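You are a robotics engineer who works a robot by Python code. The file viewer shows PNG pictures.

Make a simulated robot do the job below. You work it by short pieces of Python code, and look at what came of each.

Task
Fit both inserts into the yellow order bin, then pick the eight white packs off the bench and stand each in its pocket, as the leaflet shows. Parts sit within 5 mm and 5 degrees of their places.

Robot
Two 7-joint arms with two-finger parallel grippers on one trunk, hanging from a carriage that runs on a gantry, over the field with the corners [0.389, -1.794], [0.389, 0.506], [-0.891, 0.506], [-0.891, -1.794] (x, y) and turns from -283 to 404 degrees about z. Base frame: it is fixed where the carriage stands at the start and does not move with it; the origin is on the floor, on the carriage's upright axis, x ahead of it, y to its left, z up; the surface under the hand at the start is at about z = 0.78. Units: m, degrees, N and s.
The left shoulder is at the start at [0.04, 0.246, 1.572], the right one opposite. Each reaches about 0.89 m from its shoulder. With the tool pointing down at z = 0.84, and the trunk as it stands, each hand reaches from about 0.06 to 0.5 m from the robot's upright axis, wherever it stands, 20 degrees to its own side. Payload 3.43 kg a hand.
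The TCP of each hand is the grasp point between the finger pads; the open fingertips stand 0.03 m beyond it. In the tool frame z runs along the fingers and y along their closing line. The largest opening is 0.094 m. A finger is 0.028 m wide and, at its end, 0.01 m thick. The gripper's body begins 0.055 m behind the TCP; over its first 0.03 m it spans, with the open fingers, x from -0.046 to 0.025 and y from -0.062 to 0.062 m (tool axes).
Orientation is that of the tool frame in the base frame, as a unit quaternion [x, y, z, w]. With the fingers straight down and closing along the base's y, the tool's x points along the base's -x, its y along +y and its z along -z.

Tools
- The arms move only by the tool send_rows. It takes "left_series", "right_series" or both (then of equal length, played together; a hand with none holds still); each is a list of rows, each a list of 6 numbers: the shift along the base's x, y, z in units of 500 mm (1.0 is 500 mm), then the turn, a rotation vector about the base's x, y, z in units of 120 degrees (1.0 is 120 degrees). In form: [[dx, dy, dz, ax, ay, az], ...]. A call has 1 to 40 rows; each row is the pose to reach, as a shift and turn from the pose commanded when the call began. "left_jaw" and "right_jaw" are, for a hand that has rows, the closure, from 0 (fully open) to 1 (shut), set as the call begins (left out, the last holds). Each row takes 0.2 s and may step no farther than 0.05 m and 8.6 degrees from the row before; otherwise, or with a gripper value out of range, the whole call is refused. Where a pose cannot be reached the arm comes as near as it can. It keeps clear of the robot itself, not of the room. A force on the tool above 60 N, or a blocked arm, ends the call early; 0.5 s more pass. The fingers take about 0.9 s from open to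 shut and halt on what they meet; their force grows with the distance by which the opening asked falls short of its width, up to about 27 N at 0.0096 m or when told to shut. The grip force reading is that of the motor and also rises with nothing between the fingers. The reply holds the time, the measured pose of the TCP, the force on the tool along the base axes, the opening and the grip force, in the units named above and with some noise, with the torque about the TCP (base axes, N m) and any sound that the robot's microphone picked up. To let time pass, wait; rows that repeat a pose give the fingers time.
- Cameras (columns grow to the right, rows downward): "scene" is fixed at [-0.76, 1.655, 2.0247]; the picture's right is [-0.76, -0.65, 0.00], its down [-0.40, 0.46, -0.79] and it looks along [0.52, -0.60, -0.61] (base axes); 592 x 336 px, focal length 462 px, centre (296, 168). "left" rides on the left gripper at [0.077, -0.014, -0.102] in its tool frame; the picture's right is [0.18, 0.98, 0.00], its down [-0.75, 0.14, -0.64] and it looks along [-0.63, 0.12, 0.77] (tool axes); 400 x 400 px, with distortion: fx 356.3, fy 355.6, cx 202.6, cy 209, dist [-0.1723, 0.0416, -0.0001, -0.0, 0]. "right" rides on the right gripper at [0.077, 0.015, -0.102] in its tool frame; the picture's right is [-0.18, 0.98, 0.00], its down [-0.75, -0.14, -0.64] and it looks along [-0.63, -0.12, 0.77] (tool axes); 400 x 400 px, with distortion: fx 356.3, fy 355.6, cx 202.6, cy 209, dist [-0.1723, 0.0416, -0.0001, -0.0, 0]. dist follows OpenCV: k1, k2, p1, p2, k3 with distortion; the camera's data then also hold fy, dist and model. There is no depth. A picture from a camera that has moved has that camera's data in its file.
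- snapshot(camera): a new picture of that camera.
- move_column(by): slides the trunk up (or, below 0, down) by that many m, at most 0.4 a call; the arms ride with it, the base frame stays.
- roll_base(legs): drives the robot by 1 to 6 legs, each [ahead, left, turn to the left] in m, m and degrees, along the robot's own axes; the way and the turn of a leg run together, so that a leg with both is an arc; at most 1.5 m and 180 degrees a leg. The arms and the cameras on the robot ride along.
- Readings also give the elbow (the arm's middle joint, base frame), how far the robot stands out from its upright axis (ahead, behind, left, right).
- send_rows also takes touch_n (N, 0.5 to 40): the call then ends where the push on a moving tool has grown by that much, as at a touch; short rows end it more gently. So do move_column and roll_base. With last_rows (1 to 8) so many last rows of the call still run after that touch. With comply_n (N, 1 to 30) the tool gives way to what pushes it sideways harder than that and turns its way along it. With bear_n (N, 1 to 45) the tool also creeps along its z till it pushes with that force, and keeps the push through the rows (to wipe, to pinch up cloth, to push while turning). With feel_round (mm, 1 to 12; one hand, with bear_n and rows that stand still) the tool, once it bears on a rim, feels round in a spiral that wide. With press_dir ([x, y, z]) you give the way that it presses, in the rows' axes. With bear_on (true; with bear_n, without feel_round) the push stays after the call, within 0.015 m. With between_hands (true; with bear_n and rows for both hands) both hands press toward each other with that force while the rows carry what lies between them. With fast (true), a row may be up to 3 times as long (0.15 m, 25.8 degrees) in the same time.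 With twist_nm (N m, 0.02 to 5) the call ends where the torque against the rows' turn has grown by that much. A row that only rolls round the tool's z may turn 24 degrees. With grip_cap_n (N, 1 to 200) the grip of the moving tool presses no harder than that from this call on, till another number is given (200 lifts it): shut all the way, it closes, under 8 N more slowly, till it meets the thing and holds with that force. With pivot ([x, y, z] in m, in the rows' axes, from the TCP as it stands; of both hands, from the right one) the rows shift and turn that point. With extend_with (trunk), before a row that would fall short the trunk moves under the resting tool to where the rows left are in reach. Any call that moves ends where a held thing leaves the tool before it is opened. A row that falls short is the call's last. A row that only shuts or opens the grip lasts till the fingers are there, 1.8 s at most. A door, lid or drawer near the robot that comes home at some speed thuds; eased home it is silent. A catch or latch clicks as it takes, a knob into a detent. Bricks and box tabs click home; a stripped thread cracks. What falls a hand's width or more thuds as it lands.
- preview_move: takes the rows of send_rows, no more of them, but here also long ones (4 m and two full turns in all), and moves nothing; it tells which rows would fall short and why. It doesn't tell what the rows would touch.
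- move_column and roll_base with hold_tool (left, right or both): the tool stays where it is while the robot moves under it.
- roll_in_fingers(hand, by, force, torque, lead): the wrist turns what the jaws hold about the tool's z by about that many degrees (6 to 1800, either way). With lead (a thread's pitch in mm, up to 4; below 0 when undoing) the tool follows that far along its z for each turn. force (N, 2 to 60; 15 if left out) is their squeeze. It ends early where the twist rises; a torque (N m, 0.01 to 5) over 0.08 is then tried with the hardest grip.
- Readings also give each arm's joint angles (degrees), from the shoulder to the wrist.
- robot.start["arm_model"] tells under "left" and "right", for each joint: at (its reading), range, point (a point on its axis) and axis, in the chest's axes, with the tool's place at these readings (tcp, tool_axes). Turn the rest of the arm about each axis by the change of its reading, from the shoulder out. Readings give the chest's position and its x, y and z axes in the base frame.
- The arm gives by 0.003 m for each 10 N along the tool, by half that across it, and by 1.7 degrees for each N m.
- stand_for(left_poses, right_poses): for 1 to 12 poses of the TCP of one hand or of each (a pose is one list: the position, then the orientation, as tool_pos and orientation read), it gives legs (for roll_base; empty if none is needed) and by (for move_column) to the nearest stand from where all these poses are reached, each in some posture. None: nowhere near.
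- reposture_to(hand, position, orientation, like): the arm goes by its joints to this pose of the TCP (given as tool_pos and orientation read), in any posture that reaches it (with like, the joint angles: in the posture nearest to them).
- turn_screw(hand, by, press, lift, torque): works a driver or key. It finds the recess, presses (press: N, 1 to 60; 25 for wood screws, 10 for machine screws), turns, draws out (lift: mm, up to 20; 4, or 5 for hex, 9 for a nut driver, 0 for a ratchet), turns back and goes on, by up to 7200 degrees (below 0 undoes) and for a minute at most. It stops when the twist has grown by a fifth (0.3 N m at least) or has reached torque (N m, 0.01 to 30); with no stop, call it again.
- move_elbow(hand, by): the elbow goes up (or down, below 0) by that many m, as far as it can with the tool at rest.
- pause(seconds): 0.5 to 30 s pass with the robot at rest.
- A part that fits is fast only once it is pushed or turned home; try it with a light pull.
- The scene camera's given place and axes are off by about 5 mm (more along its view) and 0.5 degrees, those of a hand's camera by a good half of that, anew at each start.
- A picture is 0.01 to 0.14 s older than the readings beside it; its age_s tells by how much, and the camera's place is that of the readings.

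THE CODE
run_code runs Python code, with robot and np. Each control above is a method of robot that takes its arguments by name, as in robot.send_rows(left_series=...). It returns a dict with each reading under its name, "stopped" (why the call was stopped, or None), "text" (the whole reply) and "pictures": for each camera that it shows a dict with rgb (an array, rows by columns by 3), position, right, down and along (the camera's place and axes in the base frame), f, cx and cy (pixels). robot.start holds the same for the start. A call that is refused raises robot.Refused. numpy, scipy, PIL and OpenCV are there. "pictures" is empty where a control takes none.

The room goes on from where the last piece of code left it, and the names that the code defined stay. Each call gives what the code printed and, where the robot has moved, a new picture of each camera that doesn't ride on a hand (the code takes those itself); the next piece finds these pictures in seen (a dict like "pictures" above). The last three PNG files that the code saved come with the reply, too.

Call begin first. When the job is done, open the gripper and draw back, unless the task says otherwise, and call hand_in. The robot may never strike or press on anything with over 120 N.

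Request:
begin()

```text
The code runs in /workdir/runs/start0.
time: 0.0
left_tool_pos: [0.2423, 0.3087, 1.1202]
left_orientation: [0.001, 1.0, 0.0, 0.001]
left_wrist_force: [0.1, -0.9, 0.1]
left_moment: [0.02, 0.0, 0.0]
left_grip_width: 0.094
left_grip_force: 0.0
left_joint angles: [-31.5, -1.8, 8.6, 132.9, 14.6, -101.8, -22.6]
left_elbow: [-0.1111, 0.2372, 1.2652]
right_tool_pos: [0.3833, 0.0757, 1.0429]
right_orientation: [0.0, 1.0, 0.001, 0.0]
right_wrist_force: [-0.5, 0.8, 0.1]
right_moment: [-0.04, -0.01, 0.0]
right_grip_width: 0.094
right_grip_force: 0.1
right_joint angles: [10.2, -9.2, -40.6, 78.3, -9.2, -92.0, 50.7]
right_elbow: [0.1227, -0.1728, 1.2512]
trunk travel left (down, up): [-0.725, 0.056]
robot x, y, heading: [-0.0017, -0.002, -0.1]
stands out: [0.439, 0.179, 0.371, 0.312]
chest position: [0.0002, 0.0004, 1.5711]
chest axes: [[1.0, 0.0, 0.0], [0.0, 1.0, 0.0], [0.0, 0.0, 1.0]]
at 0 s; pictures: scene
```

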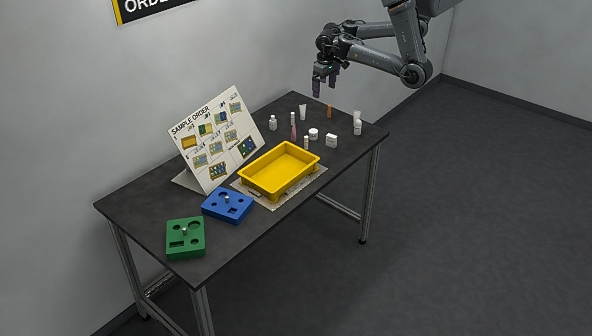

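```python
from PIL import Image
import cv2
print(robot.start.keys())
p=robot.start['pictures']['scene']
print({k:v for k,v in p.items() if k!='rgb'})
Image.fromarray(p['rgb']).resize((1776,1008),Image.LANCZOS).save('scene.png')
for c in ['left','right']:
    r=robot.snapshot(camera=c)
    q=r['pictures'][c]
    print({k:v for k,v in q.items() if k!='rgb'})
    Image.fromarray(q['rgb']).resize((800,800),Image.LANCZOS).save(c+'.png')
print(robot.start['arm_model'])
```

```text
dict_keys(['stopped', 'text', 'time', 'left_tool_pos', 'left_orientation', 'left_wrist_force', 'left_moment', 'left_grip_width', 'left_grip_force', 'left_joint angles', 'left_elbow', 'right_tool_pos', 'right_orientation', 'right_wrist_force', 'right_moment', 'right_grip_width', 'right_grip_force', 'right_joint angles', 'right_elbow', 'trunk travel left (down, up)', 'robot x, y, heading', 'stands out', 'chest position', 'chest axes', 'pictures', 'arm_model'])
{'position': array([-0.76  ,  1.655 ,  2.0247]), 'right': array([-0.7586, -0.6516,  0.    ]), 'down': array([-0.3978,  0.4631, -0.792 ]), 'along': array([ 0.516 , -0.6008, -0.6105]), 'f': 461.6, 'cx': 296.0, 'cy': 168.0, 'age_s': 0.046}
{'position': array([0.1635, 0.2948, 1.2202]), 'right': array([-0.1831,  0.9831,  0.0014]), 'down': array([0.7536, 0.1394, 0.6424]), 'along': array([ 0.6314,  0.1185, -0.7663]), 'f': 356.3, 'cx': 202.6, 'cy': 209.0, 'fy': 355.6, 'dist': array([-1.723e-01,  4.160e-02, -1.000e-04, -0.000e+00,  0.000e+00]), 'model': 'radial', 'age_s': 0.042}
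{'position': array([0.3075, 0.0906, 1.1444]), 'right': array([1.851e-01, 9.827e-01, 2.000e-04]), 'down': array([ 0.7524, -0.142 ,  0.6432]), 'along': array([ 0.6322, -0.1189, -0.7656]), 'f': 356.3, 'cx': 202.6, 'cy': 209.0, 'fy': 355.6, 'dist': array([-1.723e-01,  4.160e-02, -1.000e-04, -0.000e+00,  0.000e+00]), 'model': 'radial', 'age_s': 0.03}
{'left': {'at': [-31.47, -1.81, 8.64, 132.86, 14.58, -101.84, -22.6], 'range': [[-66.0, 170.0], [-23.0, 147.0], [-147.0, 147.0], [2.0, 144.0], [-84.0, 84.0], [-115.0, 115.0], [-172.0, 172.0]], 'point': [[0.04, 0.1732, 0.0], [0.04, 0.2462, 0.0], [-0.013, 0.243, -0.0866], [-0.1105, 0.2402, -0.3051], [0.1703, 0.2799, -0.2794], [0.241, 0.3092, -0.2634], [0.241, 0.3092, -0.3184]], 'axis': [[0.0, -1.0, 0.0], [0.8529, 0.0, -0.522], [0.5218, 0.0317, 0.8525], [0.1444, -0.9882, -0.0517], [-0.1895, -0.0789, 0.9787], [0.3842, -0.9232, 0.0], [-0.0001, -0.0001, 1.0]], 'slides': [False, False, False, False, False, False, False], 'tcp': [0.241, 0.3093, -0.4534], 'tool_axes': [[-1.0, 0.0, -0.0001], [0.0, 1.0, 0.0001], [0.0001, 0.0001, -1.0]]}, 'right': {'at': [10.2, -9.25, -40.62, 78.26, -9.17, -92.01, 50.65], 'range': [[-66.0, 170.0], [-23.0, 147.0], [-147.0, 147.0], [2.0, 144.0], [-84.0, 84.0], [-115.0, 115.0], [-172.0, 172.0]], 'point': [[0.04, -0.1732, 0.0], [0.04, -0.2462, 0.0], [0.0578, -0.2298, -0.0987], [0.122, -0.1716, -0.3217], [0.3347, 0.0165, -0.3431], [0.3842, 0.0769, -0.3403], [0.3842, 0.0769, -0.3953]], 'axis': [[0.0, -1.0, 0.0], [-0.9842, 0.0, -0.1771], [0.1748, 0.1607, -0.9714], [0.6624, -0.7492, -0.0048], [0.0229, 0.0266, -0.9994], [0.7732, -0.6341, 0.0008], [0.0006, -0.0006, -1.0]], 'slides': [False, False, False, False, False, False, False], 'tcp': [0.3843, 0.0768, -0.5303], 'tool_axes': [[-1.0, 0.0001, -0.0006], [0.0001, 1.0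, -0.0006], [0.0006, -0.0006, -1.0]]}}
at 0 s; pictures: scene.png, left.png, right.png
```

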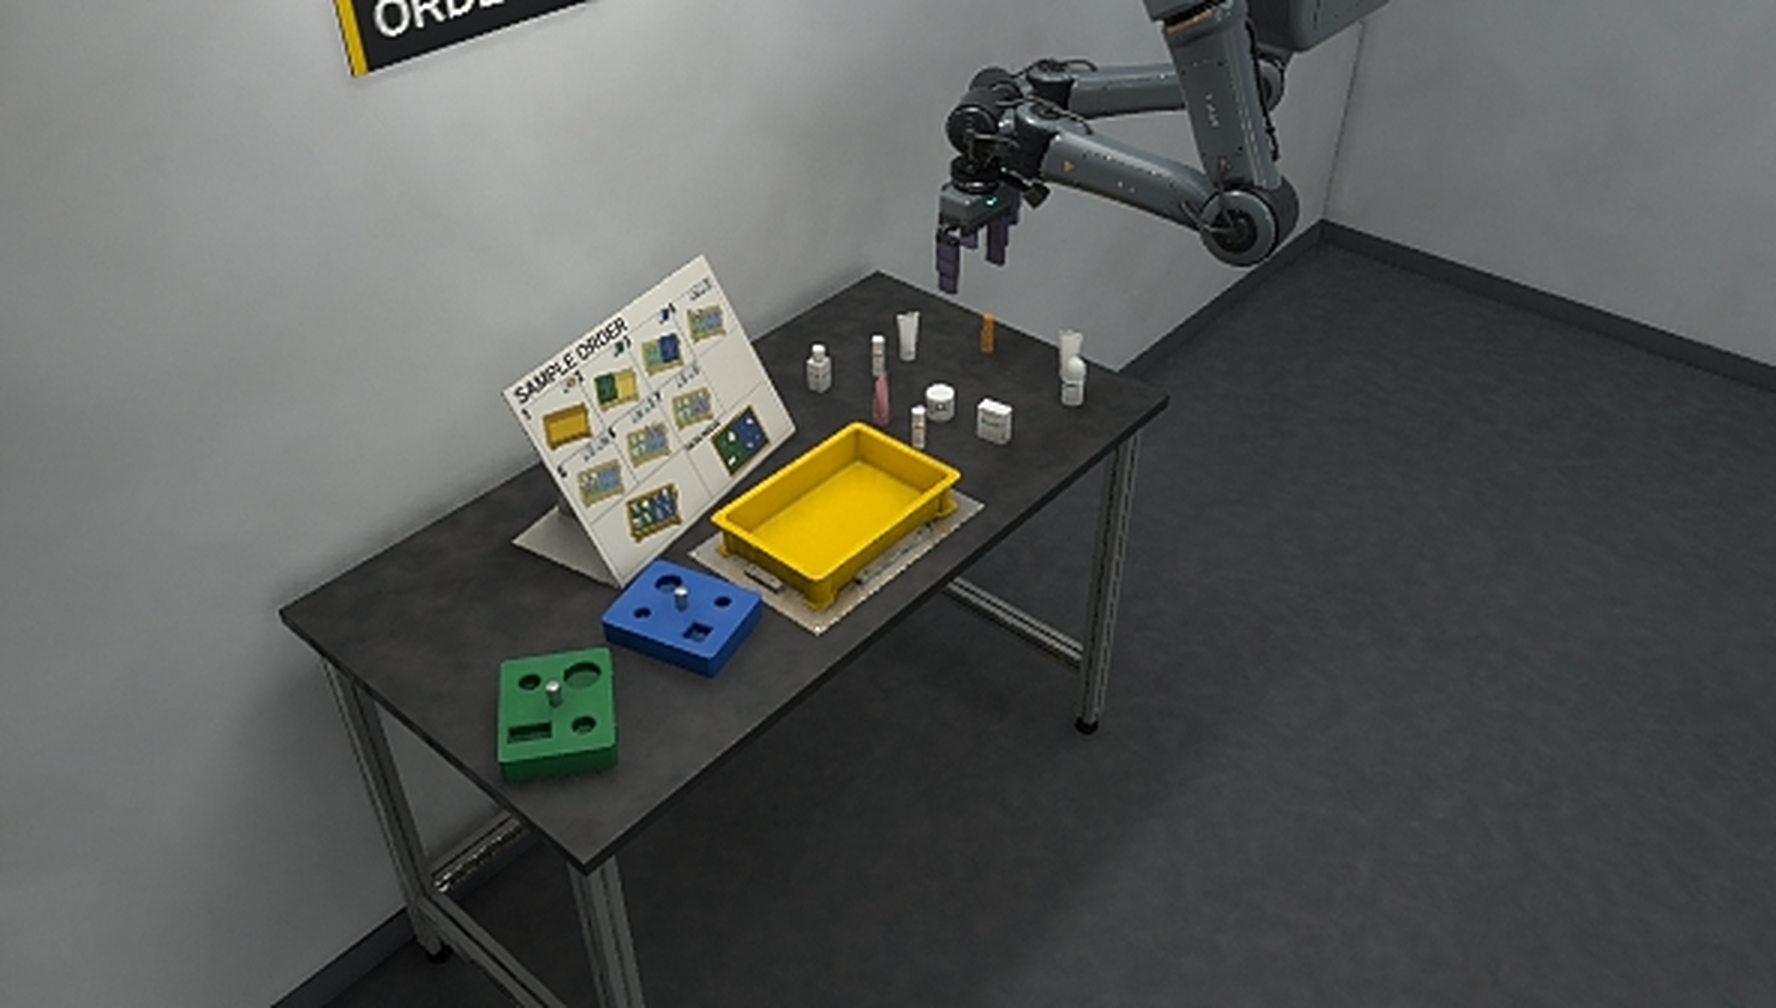

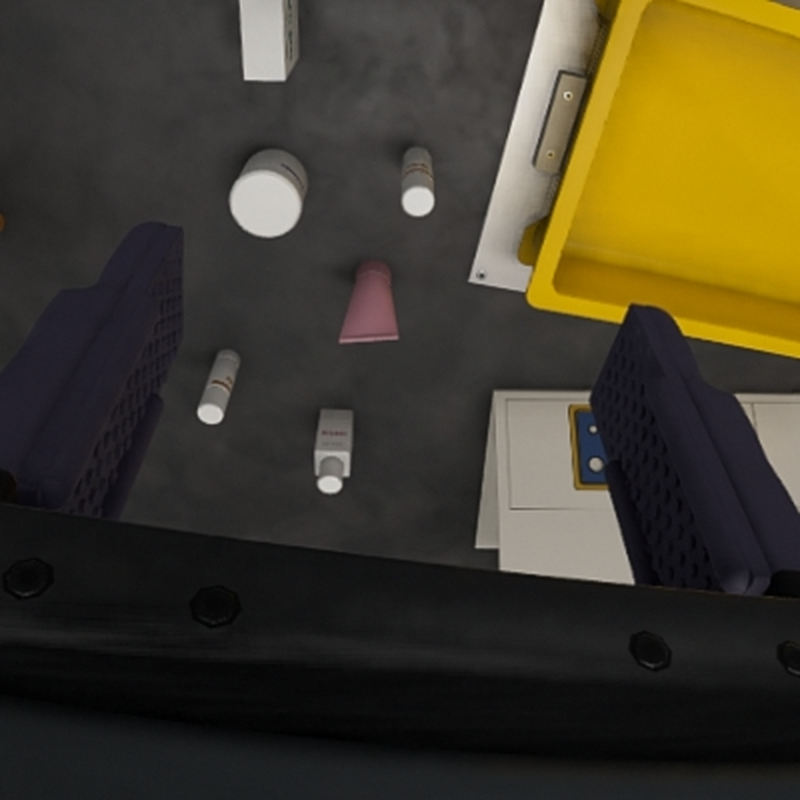

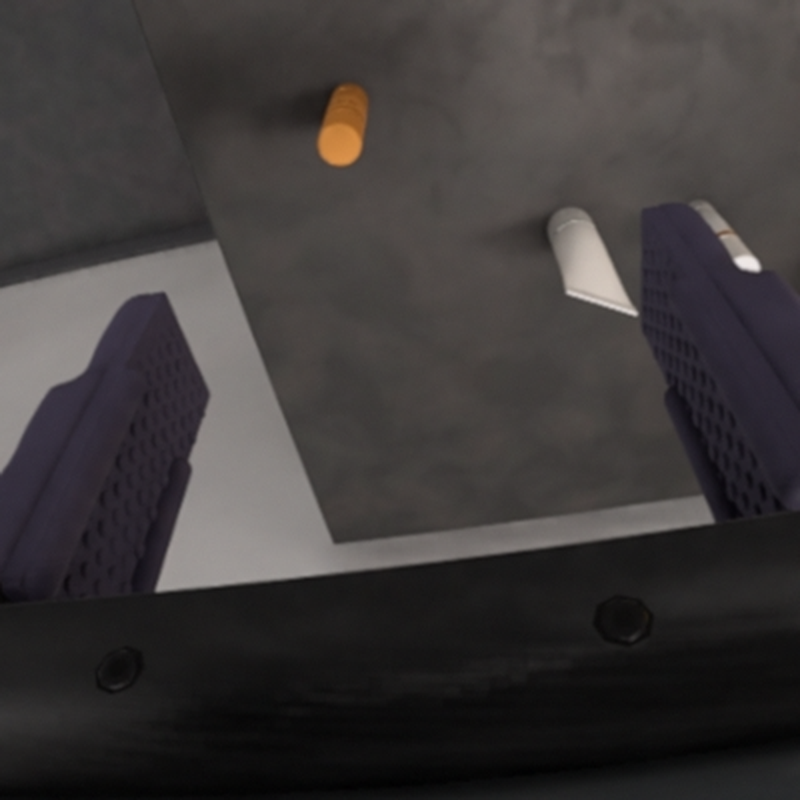

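```python
from scipy.spatial.transform import Rotation as Rot
np.set_printoptions(precision=4,suppress=True,linewidth=150)
def Kd(p):
    return np.array([[p['f'],0,p['cx']],[0,p.get('fy',p['f']),p['cy']],[0,0,1.]]), np.array(p.get('dist',np.zeros(5)),float)
def Rc(p): return np.array([p['right'],p['down'],p['along']]).T
def ray(p,u,v):
    K,d=Kd(p)
    x=cv2.undistortPointsIter(np.array([[[u,v]]],float),K,d,None,None,(3,50,1e-9))[0,0]
    r=Rc(p)@np.array([x[0],x[1],1.]); return r/np.linalg.norm(r)
def hit(p,u,v,z):
    r=ray(p,u,v); o=np.array(p['position']); return o+r*(z-o[2])/r[2]
def proj(p,P):
    K,d=Kd(p); P=np.atleast_2d(np.array(P,float))
    c=(P-np.array(p['position']))@Rc(p)
    return cv2.projectPoints(c,np.zeros(3),np.zeros(3),K,d)[0][:,0]
S0=robot.start['pictures']['scene']
for n,(u,v,z) in dict(t1=(281,610,.78),t2=(583,866,.78),t3=(1168,398,.78),t4=(878,271,.78),g=(553,690,.85),b=(681,595,.85),bin1=(712,515,.85),bin2=(818,579,.85),bin3=(960,475,.85),bin4=(857,423,.85),l1=(622,585,.78),l2=(797,428,.78),
   bottle=(819,388,.78),st1=(879,373,.78),tube1=(908,358,.78),orange=(987,350,.78),tube2=(1069,378,.78),roll=(1071,403,.78),jar=(939,415,.78),box=(994,440,.78),st2=(918,445,.78),pink=(881,421,.78)).items():
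    print(n,hit(S0,u/3-.33,v/3-.33,z))
print(robot.start['text'])
```

```text
t1 [0.76  1.136 0.78 ]
t2 [0.1235 1.1429 0.78  ]
t3 [ 0.1325 -0.0849  0.78  ]
t4 [ 0.7786 -0.1046  0.78  ]
g [0.3009 1.0305 0.85  ]
b [0.312  0.8159 0.85  ]
bin1 [0.403  0.6748 0.85  ]
bin2 [0.2002 0.6786 0.85  ]
bin3 [0.2016 0.3795 0.85  ]
bin4 [0.4011 0.377  0.85  ]
l1 [0.4525 0.8045 0.78  ]
l2 [0.5331 0.3734 0.78  ]
bottle [0.5863 0.2651 0.78  ]
st1 [0.5414 0.1655 0.78  ]
tube1 [0.5352 0.0971 0.78  ]
orange [ 0.4489 -0.0116  0.78  ]
tube2 [ 0.2903 -0.0296  0.78  ]
roll [0.2445 0.0307 0.78  ]
jar [0.3854 0.1979 0.78  ]
box [0.2759 0.1962 0.78  ]
st2 [0.3576 0.2843 0.78  ]
pink [0.445  0.2716 0.78  ]
time: 0.0
left_tool_pos: [0.2423, 0.3087, 1.1202]
left_orientation: [0.001, 1.0, 0.0, 0.001]
left_wrist_force: [0.1, -0.9, 0.1]
left_moment: [0.02, 0.0, 0.0]
left_grip_width: 0.094
left_grip_force: 0.0
left_joint angles: [-31.5, -1.8, 8.6, 132.9, 14.6, -101.8, -22.6]
left_elbow: [-0.1111, 0.2372, 1.2652]
right_tool_pos: [0.3833, 0.0757, 1.0429]
right_orientation: [0.0, 1.0, 0.001, 0.0]
right_wrist_force: [-0.5, 0.8, 0.1]
right_moment: [-0.04, -0.01, 0.0]
right_grip_width: 0.094
right_grip_force: 0.1
right_joint angles: [10.2, -9.2, -40.6, 78.3, -9.2, -92.0, 50.7]
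right_elbow: [0.1227, -0.1728, 1.2512]
trunk travel left (down, up): [-0.725, 0.056]
robot x, y, heading: [-0.0017, -0.002, -0.1]
stands out: [0.439, 0.179, 0.371, 0.312]
chest position: [0.0002, 0.0004, 1.5711]
chest axes: [[1.0, 0.0, 0.0], [0.0, 1.0, 0.0], [0.0, 0.0, 1.0]]
at 0 s; pictures: none, as the robot has not moved
```

```python
import pickle, time
ST={'r':robot.start}
def upd(r):
    ST['r']=r
    if r.get('stopped'): print('STOPPED:',r['stopped'])
    return r
def pose(h):
    r=ST['r']; return np.array(r[h+'_tool_pos'],float), Rot.from_quat(r[h+'_orientation'])
R0=Rot.from_quat([0,1,0,0])
def RD(yaw=0,pitch=0,roll=0):
    # fingers down; pitch>0 tips the fingers toward +x (before yaw); yaw about base z
    return Rot.from_euler('z',yaw,degrees=True)*Rot.from_euler('y',-pitch,degrees=True)*Rot.from_euler('x',roll,degrees=True)*R0
def rows_to(h,P=None,R=None,step=0.035,astep=6.5,n=None):
    p0,r0=pose(h)
    d=np.zeros(3) if P is None else np.array(P,float)-p0
    rv=np.zeros(3) if R is None else (R*r0.inv()).as_rotvec(degrees=True)
    if n is None: n=int(max(1,np.ceil(np.linalg.norm(d)/step),np.ceil(np.linalg.norm(rv)/astep)))
    return [list(d*(i/n)/0.5)+list(rv*(i/n)/120) for i in range(1,n+1)]
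def status(h=None):
    r=ST['r']
    for k in ([h] if h else ['left','right']):
        p,R=pose(k); m=R.as_matrix()
        print(k,'pos',p,'yaw %.1f'%np.degrees(np.arctan2(-m[0,1],m[1,1])),'z',m[:,2],'F',r[k+'_wrist_force'],'M',r[k+'_moment'],'w',r[k+'_grip_width'],'gf',r[k+'_grip_force'],'q',r[k+'_joint angles'])
    print('base',r['robot x, y, heading'],'chest',r['chest position'],'t',r['time'])
def move(h,P=None,R=None,jaw=None,step=0.035,astep=6.5,check=True,**kw):
    rows=rows_to(h,P,R,step,astep)
    a={h+'_series':rows}
    if jaw is not None: a[h+'_jaw']=jaw
    r=upd(robot.send_rows(**a,**kw))
    if check and P is not None and 'touch_n' not in kw:
        e=pose(h)[0]-np.array(P)
        if np.linalg.norm(e)>0.003: print('OFF by',e, r['text'][-400:])
    return r
def prev(h,P=None,R=None):
    r=robot.preview_move(**{h+'_series':rows_to(h,P,R)})
    return r['text']
PICS={}
def snap(c,name=None,save=True,scale=2,rot=True):
    r=robot.snapshot(camera=c); p=r['pictures'][c]
    if 'left_tool_pos' in r: ST['r']=r
    if c!='scene':
        p['tool_pos'],p['tool_R']=pose(c)
    p['cam']=c
    if name: PICS[name]=p
    if save:
        im=Image.fromarray(p['rgb'])
        if c!='scene' and rot: im=im.rotate(180)
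        im.resize((im.width*scale,im.height*scale),Image.LANCZOS).save((name or c)+'.png')
    return p
# leaflet top
a=hit(S0,622/3,585/3,.78); b=hit(S0,797/3,428/3,.78)
e=(b-a)/np.linalg.norm(b-a)
for P,(u,v) in ((a,(503,392)),(b,(703,255))):
    r=ray(S0,u/3,v/3); o=S0['position']; t=((P-o)@e)/(r@e); print(o+t*r)
r=robot.snapshot(camera='left'); print(r.keys())
print(prev('right',[0.30,-0.2,1.15],RD()))
```

```text
[0.6039 0.8337 1.0428]
[0.6845 0.4031 1.0432]
dict_keys(['stopped', 'text', 'taken', 'pictures'])
right hand would fall short: row 9 (row 9: the arm would meet the robot's body; short by 0.033 m and 0.0 degrees; another posture of the arm reaches the last pose; with extend_with the robot looks for a place from which the rows are in reach)
at 0 s; pictures: scene
```

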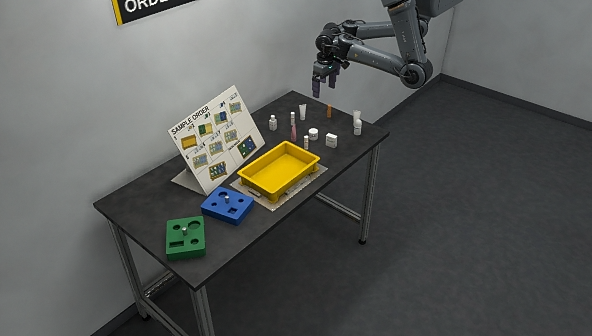

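```python
print(prev('right',[0.33,-0.15,1.12],RD()))
move('right',[0.33,-0.15,1.12],RD())
upd(robot.roll_base(legs=[[-0.08,0.3,0]]))
status()
print(prev('left',[0.33,0.56,1.05],RD(10,28)))
```

```text
every row is in reach
OFF by [-0.0035 -0.0002  0.0016] gles: [-14.6, -1.0, -12.1, 120.7, -13.4, -106.9, 24.3]
right_elbow: [-0.0134, -0.2352, 1.2366]
right joints allow a turn about the tool's z of: [170.0, 0.0]
trunk travel left (down, up): [-0.725, 0.056]
robot x, y, heading: [-0.0017, -0.002, -0.1]
stands out: [0.378, 0.179, 0.371, 0.304]
chest position: [0.0002, 0.0005, 1.5711]
chest axes: [[1.0, 0.0, 0.0], [0.0, 1.0, 0.0001], [0.0, -0.0001, 1.0]]
left pos [0.1628 0.6234 1.1194] yaw -0.2 z [ 0.002 -0.    -1.   ] F [-0.6, -0.7, 0.3] M [0.0, 0.01, -0.02] w 0.094 gf 0.0 q [-31.5, -1.8, 8.6, 132.9, 14.6, -101.8, -22.6]
right pos [0.2484 0.1644 1.1212] yaw -0.1 z [ 0.     0.002 -1.   ] F [-0.6, 0.6, 0.3] M [0.01, 0.0, 0.0] w 0.094 gf 0.1 q [-14.5, -0.8, -12.4, 120.6, -13.4, -107.0, 24.6]
base [-0.0819, 0.3122, -0.3] chest [-0.0785, 0.3146, 1.5726] t 4.3
every row is in reach
at 4 s; pictures: scene
```

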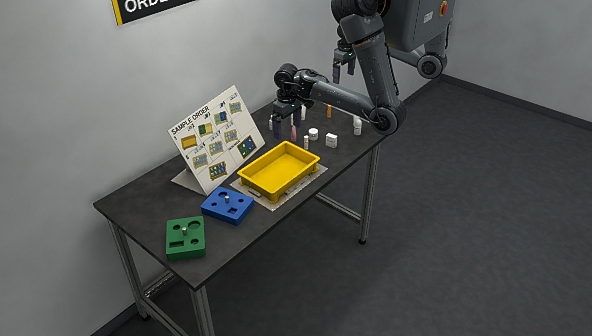

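```python
move('left',[0.30,0.575,1.06],RD(0,28))
status('left')
p=snap('left','leaf0',scale=3)
print(p['position'],p['along'])
```

```text
left pos [0.3001 0.5756 1.0579] yaw -0.1 z [ 0.468  -0.0039 -0.8837] F [-0.5, 1.1, -0.1] M [-0.03, -0.03, -0.02] w 0.094 gf 0.0 q [-23.5, -10.0, 8.4, 115.4, -0.9, -63.3, -12.1]
base [-0.082, 0.3127, -0.3] chest [-0.0788, 0.315, 1.5722] t 6.1
[0.1857 0.5612 1.1125] [ 0.9168  0.1191 -0.3812]
at 6 s; pictures: scene, leaf0.png
```

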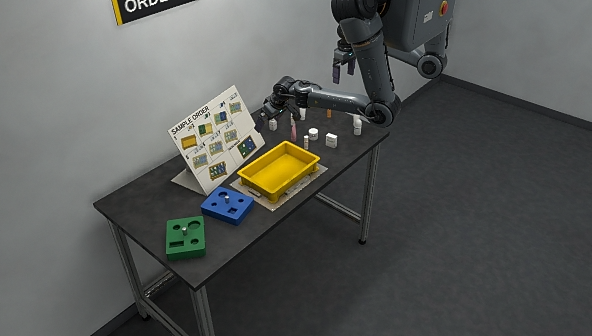

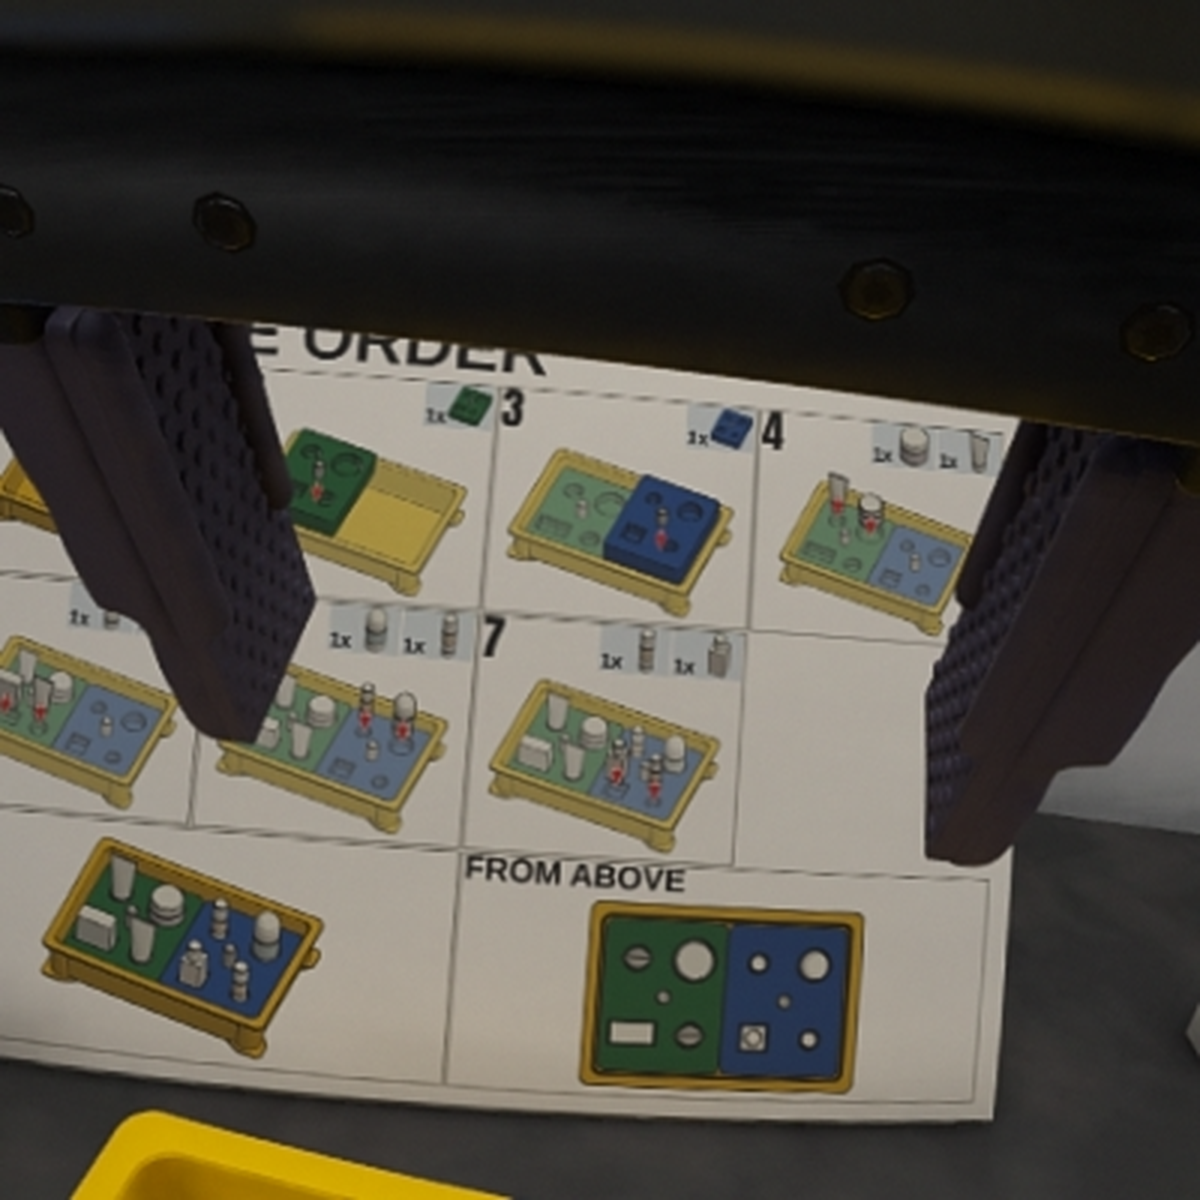

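```python
LA=np.array([0.4525,0.8045,0.78]); LB=np.array([0.5331,0.3734,0.78]); LT=np.array([0.6039,0.8337,1.0428])
eu=(LB-LA)/np.linalg.norm(LB-LA); ev=(LT-LA)/np.linalg.norm(LT-LA); en=np.cross(eu,ev)
print(eu,ev,en)
def rectify(p,O,eu,ev,u0,u1,v0,v1,res):
    us=np.arange(u0,u1,res); vs=np.arange(v1,v0,-res)
    U,V=np.meshgrid(us,vs)
    P=O+U.reshape(-1,1)*eu+V.reshape(-1,1)*ev
    c=(P-np.array(p['position']))@Rc(p)
    K,d=Kd(p)
    x=c[:,0]/c[:,2]; y=c[:,1]/c[:,2]; r2=x*x+y*y; s=1+d[0]*r2+d[1]*r2*r2
    mx=(x*s*K[0,0]+K[0,2]); my=(y*s*K[1,1]+K[1,2]); bad=(c[:,2]<=0)|(r2>1.5); mx[bad]=-10
    return cv2.remap(p['rgb'],mx.reshape(U.shape).astype('f4'),my.reshape(U.shape).astype('f4'),cv2.INTER_CUBIC)
def bright(a,g=1.5): return np.clip(a.astype(float)*g,0,255).astype('u1')
R=RD(0,28)
campos=lambda h,R: R.apply([0.077,-0.014 if h=='left' else 0.015,-0.102])
def look_leaf(u,v,name,dist=0.24):
    T=LA+u*eu+v*ev
    C=T+en*dist+np.array([0,0,0.02])
    P=C-campos('left',R)
    tip=P+R.apply([0,0,0.03])
    print('P',P,'tip clr',(tip-LA)@en)
    move('left',P,R)
    p=snap('left',name,save=False)
    im=rectify(p,LA,eu,ev,u-0.13,u+0.13,v-0.11,v+0.09,0.00022)
    Image.fromarray(bright(im,1.4)).save(name+'.png')
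look_leaf(0.11,0.20,'lf1')
look_leaf(0.22,0.20,'lf2')
look_leaf(0.33,0.20,'lf3')
```

```text
[ 0.1838 -0.983   0.    ] [0.4969 0.0958 0.8625] [-0.8478 -0.1585  0.506 ]
P [0.4845 0.6915 1.04  ] tip clr 0.09703454863514133
P [0.5047 0.5834 1.04  ] tip clr 0.0970345486351413
P [0.5249 0.4752 1.04  ] tip clr 0.09703454863514127
at 11 s; pictures: scene, lf1.png, lf2.png, lf3.png
```

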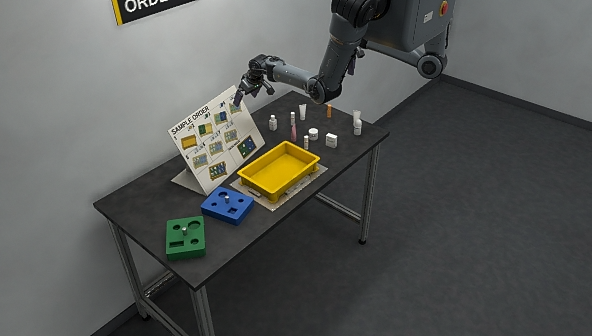

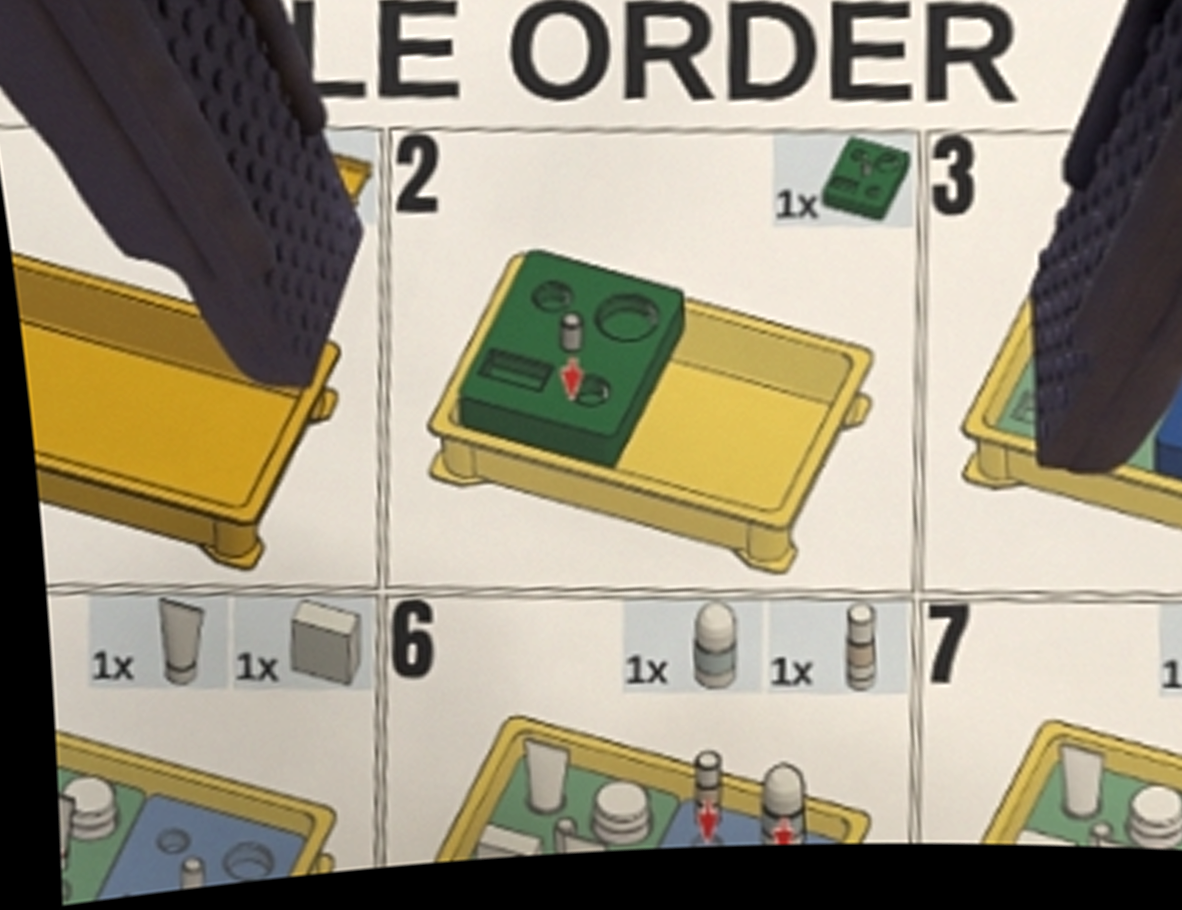

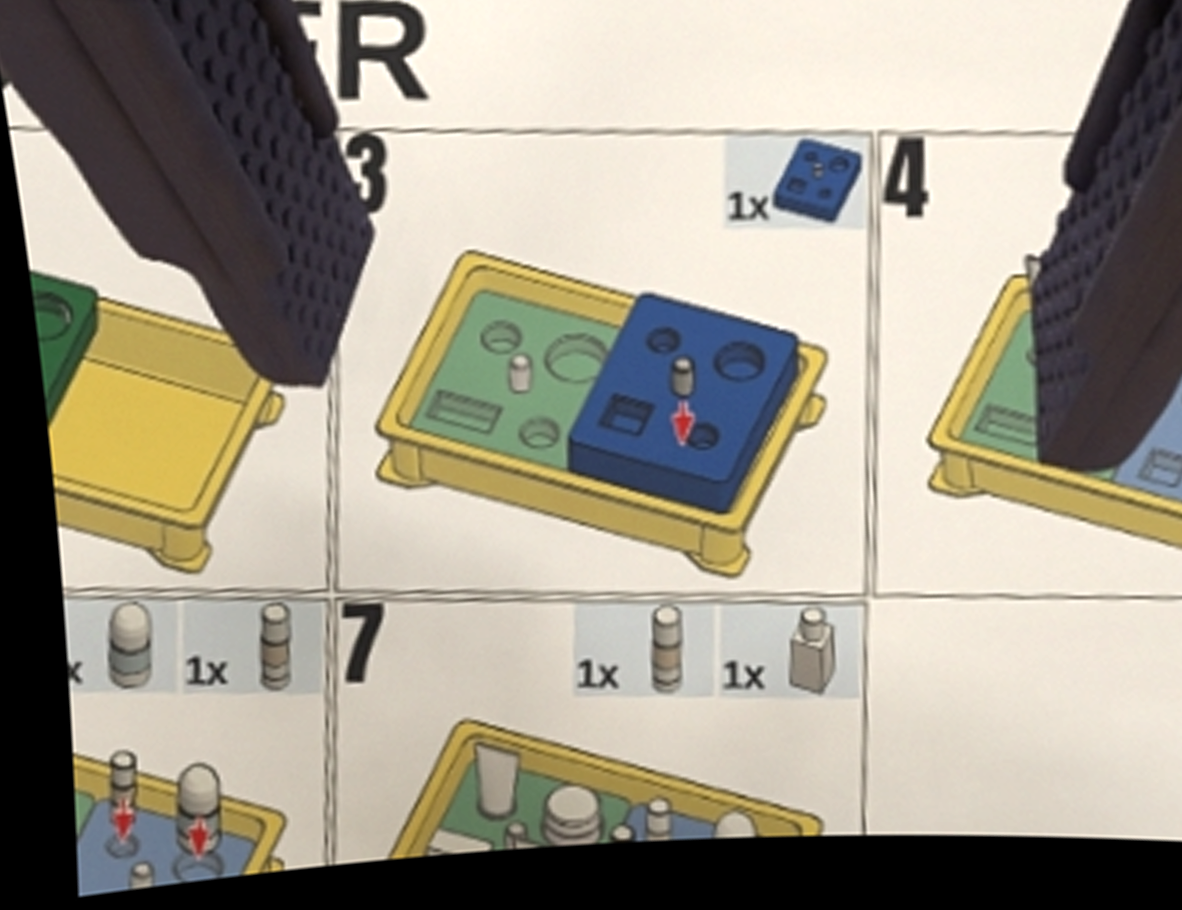

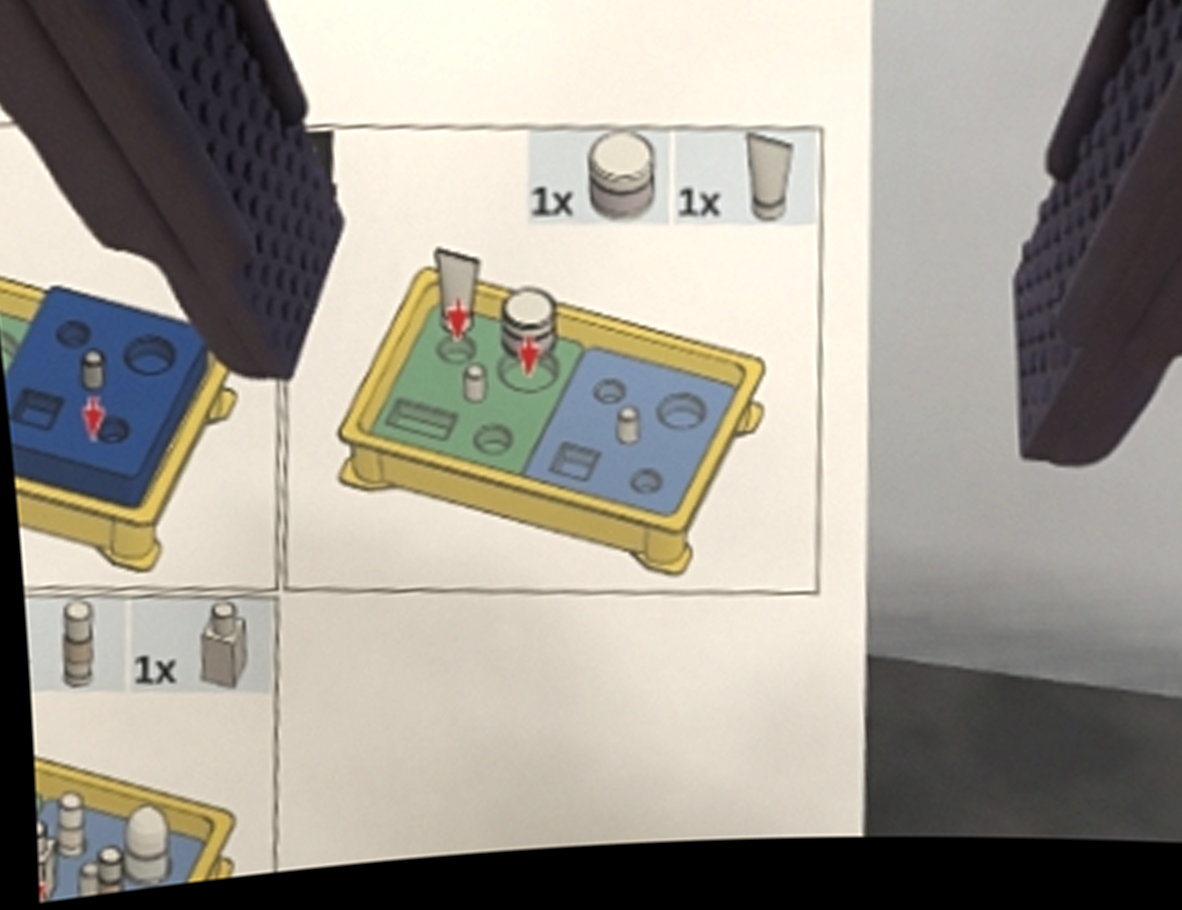

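```python
def look_leaf2(u,v,vc,name,pitch=18,dist=0.25,du=0.13,v0=-0.01,v1=0.19):
    R=RD(0,pitch)
    T=LA+u*eu+vc*ev
    C=T+en*dist+np.array([0,0,0.02])
    P=C-campos('left',R)
    tip=P+R.apply([0,0,0.03])
    print('P',P,'tip clr',(tip-LA)@en)
    move('left',P,R)
    p=snap('left',name,save=False)
    im=rectify(p,LA,eu,ev,u-du,u+du,v0,v1,0.00022)
    Image.fromarray(bright(im,1.4)).save(name+'.png')
look_leaf2(0.29,0,0.11,'lf4')
look_leaf2(0.17,0,0.12,'lf5')
look_leaf2(0.06,0,0.12,'lf6')
```

```text
P [0.4533 0.5044 0.9482] tip clr 0.10974326950658975
OFF by [-0.0002  0.0005  0.0033] [-14.5, -0.8, -12.4, 120.5, -13.4, -106.9, 24.6]
right_elbow: [-0.0959, 0.0819, 1.236]
left joints allow a turn about the tool's z of: [320.0, -20.0]
trunk travel left (down, up): [-0.725, 0.056]
robot x, y, heading: [-0.0794, 0.3173, -0.3]
stands out: [0.558, 0.094, 0.308, 0.304]
chest position: [-0.0787, 0.315, 1.5722]
chest axes: [[1.0, -0.0015, 0.0002], [0.0015, 1.0, 0.0], [-0.0002, 0.0, 1.0]]
P [0.4362 0.6233 0.9568] tip clr 0.10974326950658975
P [0.416  0.7314 0.9568] tip clr 0.10974326950658966
at 14 s; pictures: scene, lf4.png, lf5.png, lf6.png
```

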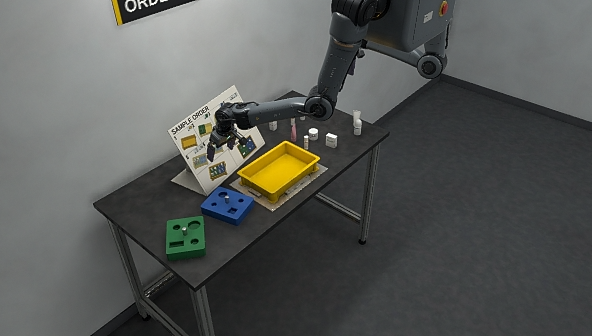

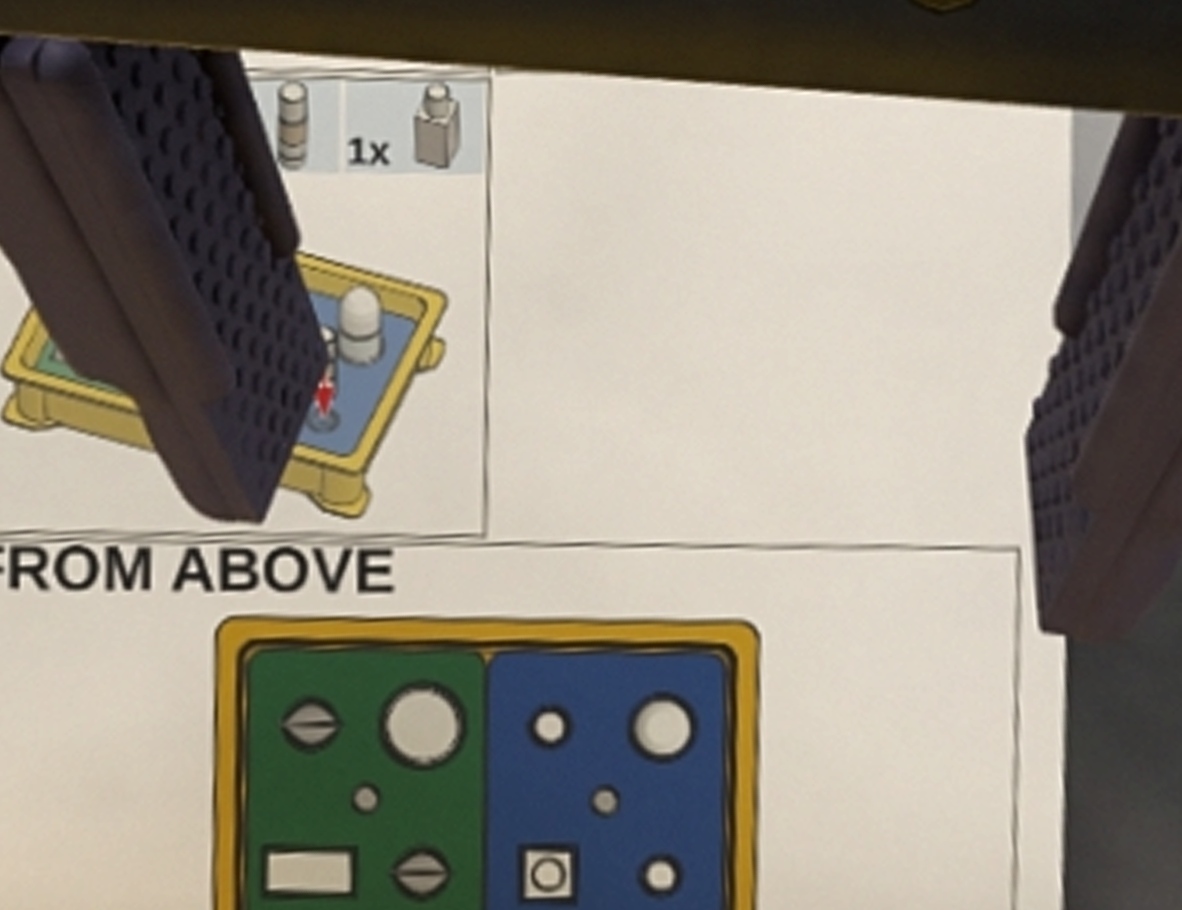

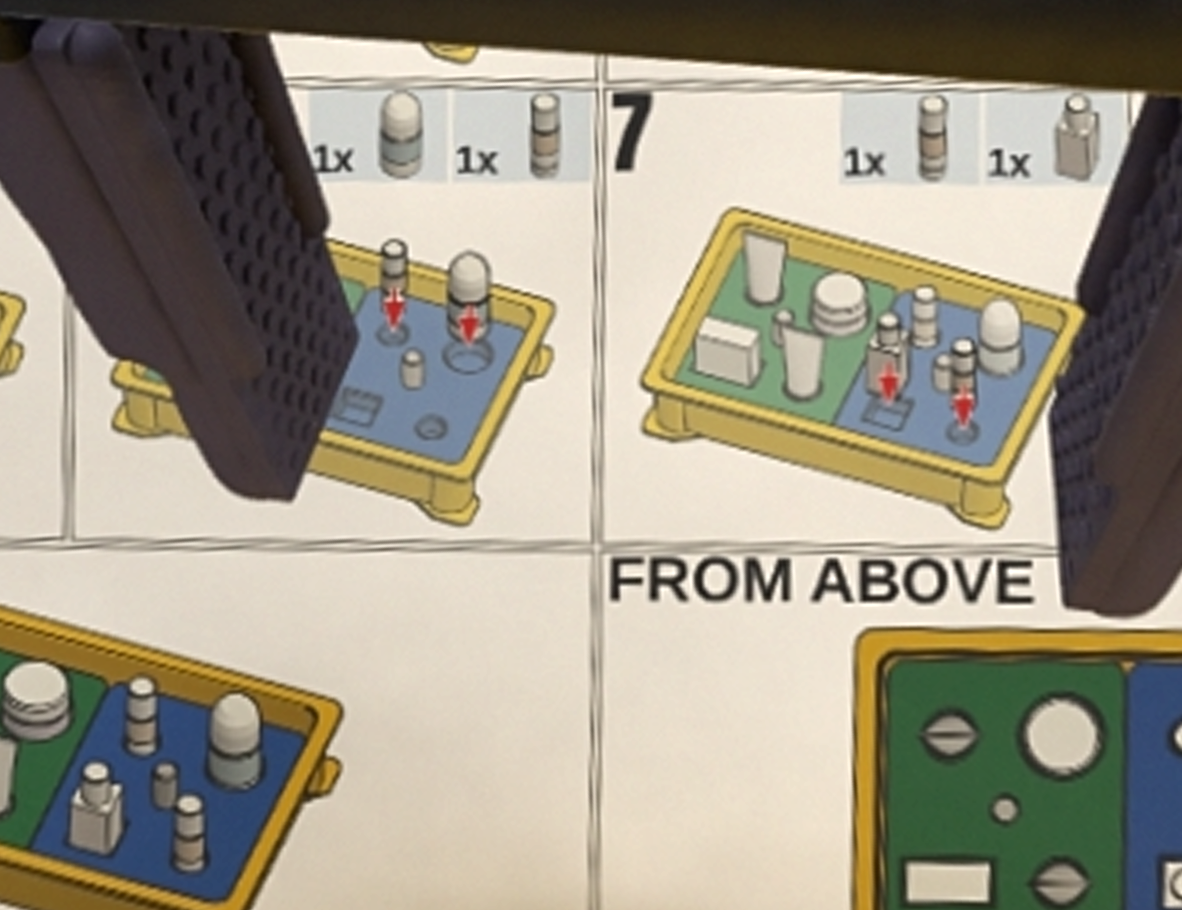

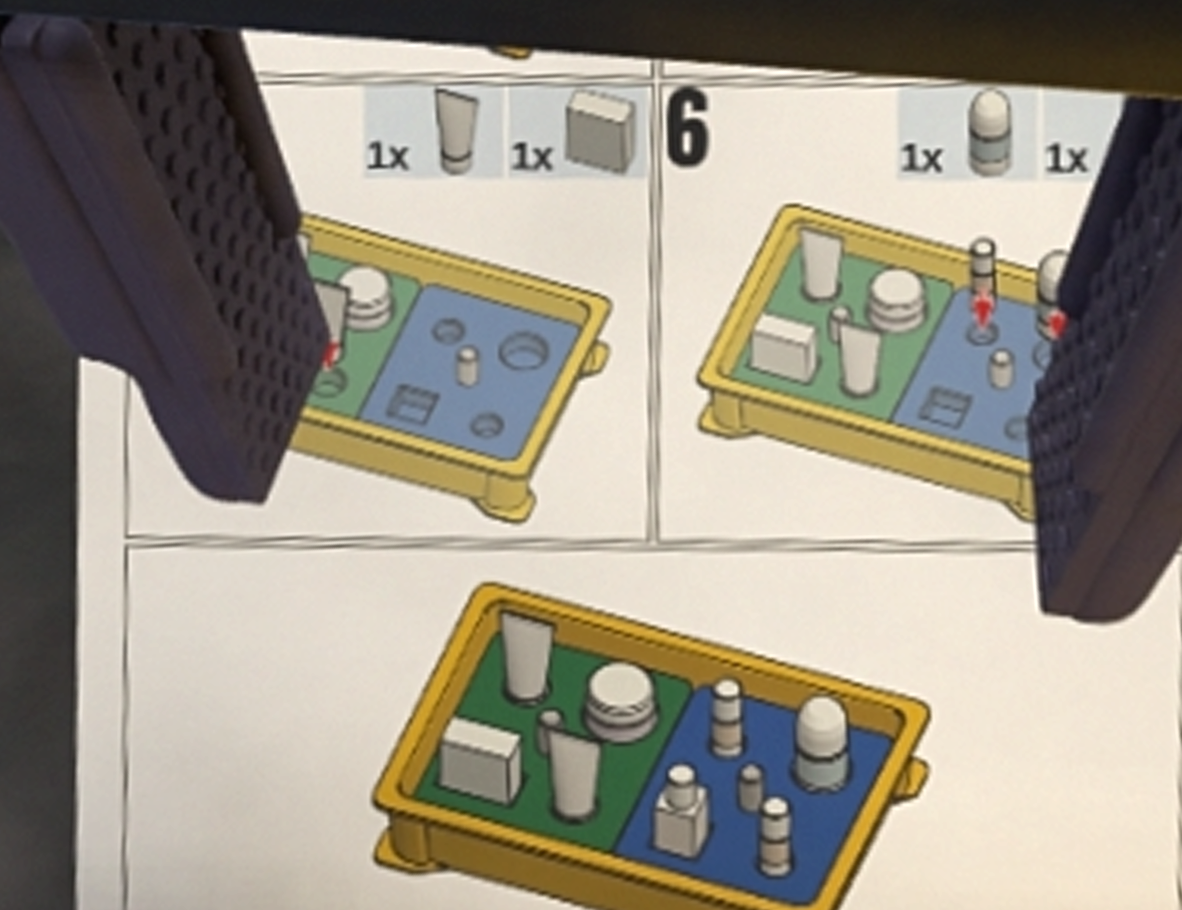

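```python
move('left',[0.30,0.66,1.08],RD(0,0))
def look(h,T,yaw,dist,tilt=10,off=22,go=True):
    # camera looks at T from dist; line of sight 'tilt' deg from vertical, target 'off' deg from tool z
    R=RD(yaw,tilt-off)
    hd=10.6 if h=='left' else -10.6
    d=R.apply([-np.sin(np.radians(off))*np.cos(np.radians(hd)),np.sin(np.radians(off))*np.sin(np.radians(hd)),np.cos(np.radians(off))])
    P=np.array(T)-d*dist-campos(h,R)
    if go: move(h,P,R)
    return P,R
P,R=look('left',[0.30,0.528,0.82],-10,0.40,go=False); print(P,prev('left',P,R))
move('left',P,R); status('left')
p=snap('left','bin0',scale=3)
```

```text
[0.285  0.5169 1.0976] left hand would fall short: row 1, 2, 3, 4, 5 (row 1: the arm would meet the robot's body; short by 0.015 m and 2.0 degrees; another posture of the arm reaches the last pose; with extend_with the robot looks for a place from which the rows are in reach)
OFF by [ 0.0152  0.1302 -0.0138] , -0.8, -12.4, 120.5, -13.4, -106.9, 24.6]
right_elbow: [-0.0959, 0.0819, 1.236]
left joints allow a turn about the tool's z of: [0.0, -230.0]
trunk travel left (down, up): [-0.725, 0.056]
robot x, y, heading: [-0.0794, 0.3173, -0.3]
stands out: [0.427, 0.094, 0.395, 0.304]
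chest position: [-0.0788, 0.3152, 1.572]
chest axes: [[1.0, -0.0014, 0.0001], [0.0014, 1.0, 0.0002], [-0.0001, -0.0002, 1.0]]
left pos [0.3002 0.6471 1.0838] yaw -0.9 z [-0.024   0.0042 -0.9997] F [0.3, 0.7, -0.1] M [0.04, -0.01, 0.0] w 0.094 gf 0.0 q [-5.1, -4.3, 18.8, 107.6, -13.9, -102.9, -6.3]
base [-0.0794, 0.3173, -0.3] chest [-0.0788, 0.3152, 1.572] t 16.9
at 17 s; pictures: scene, bin0.png
```

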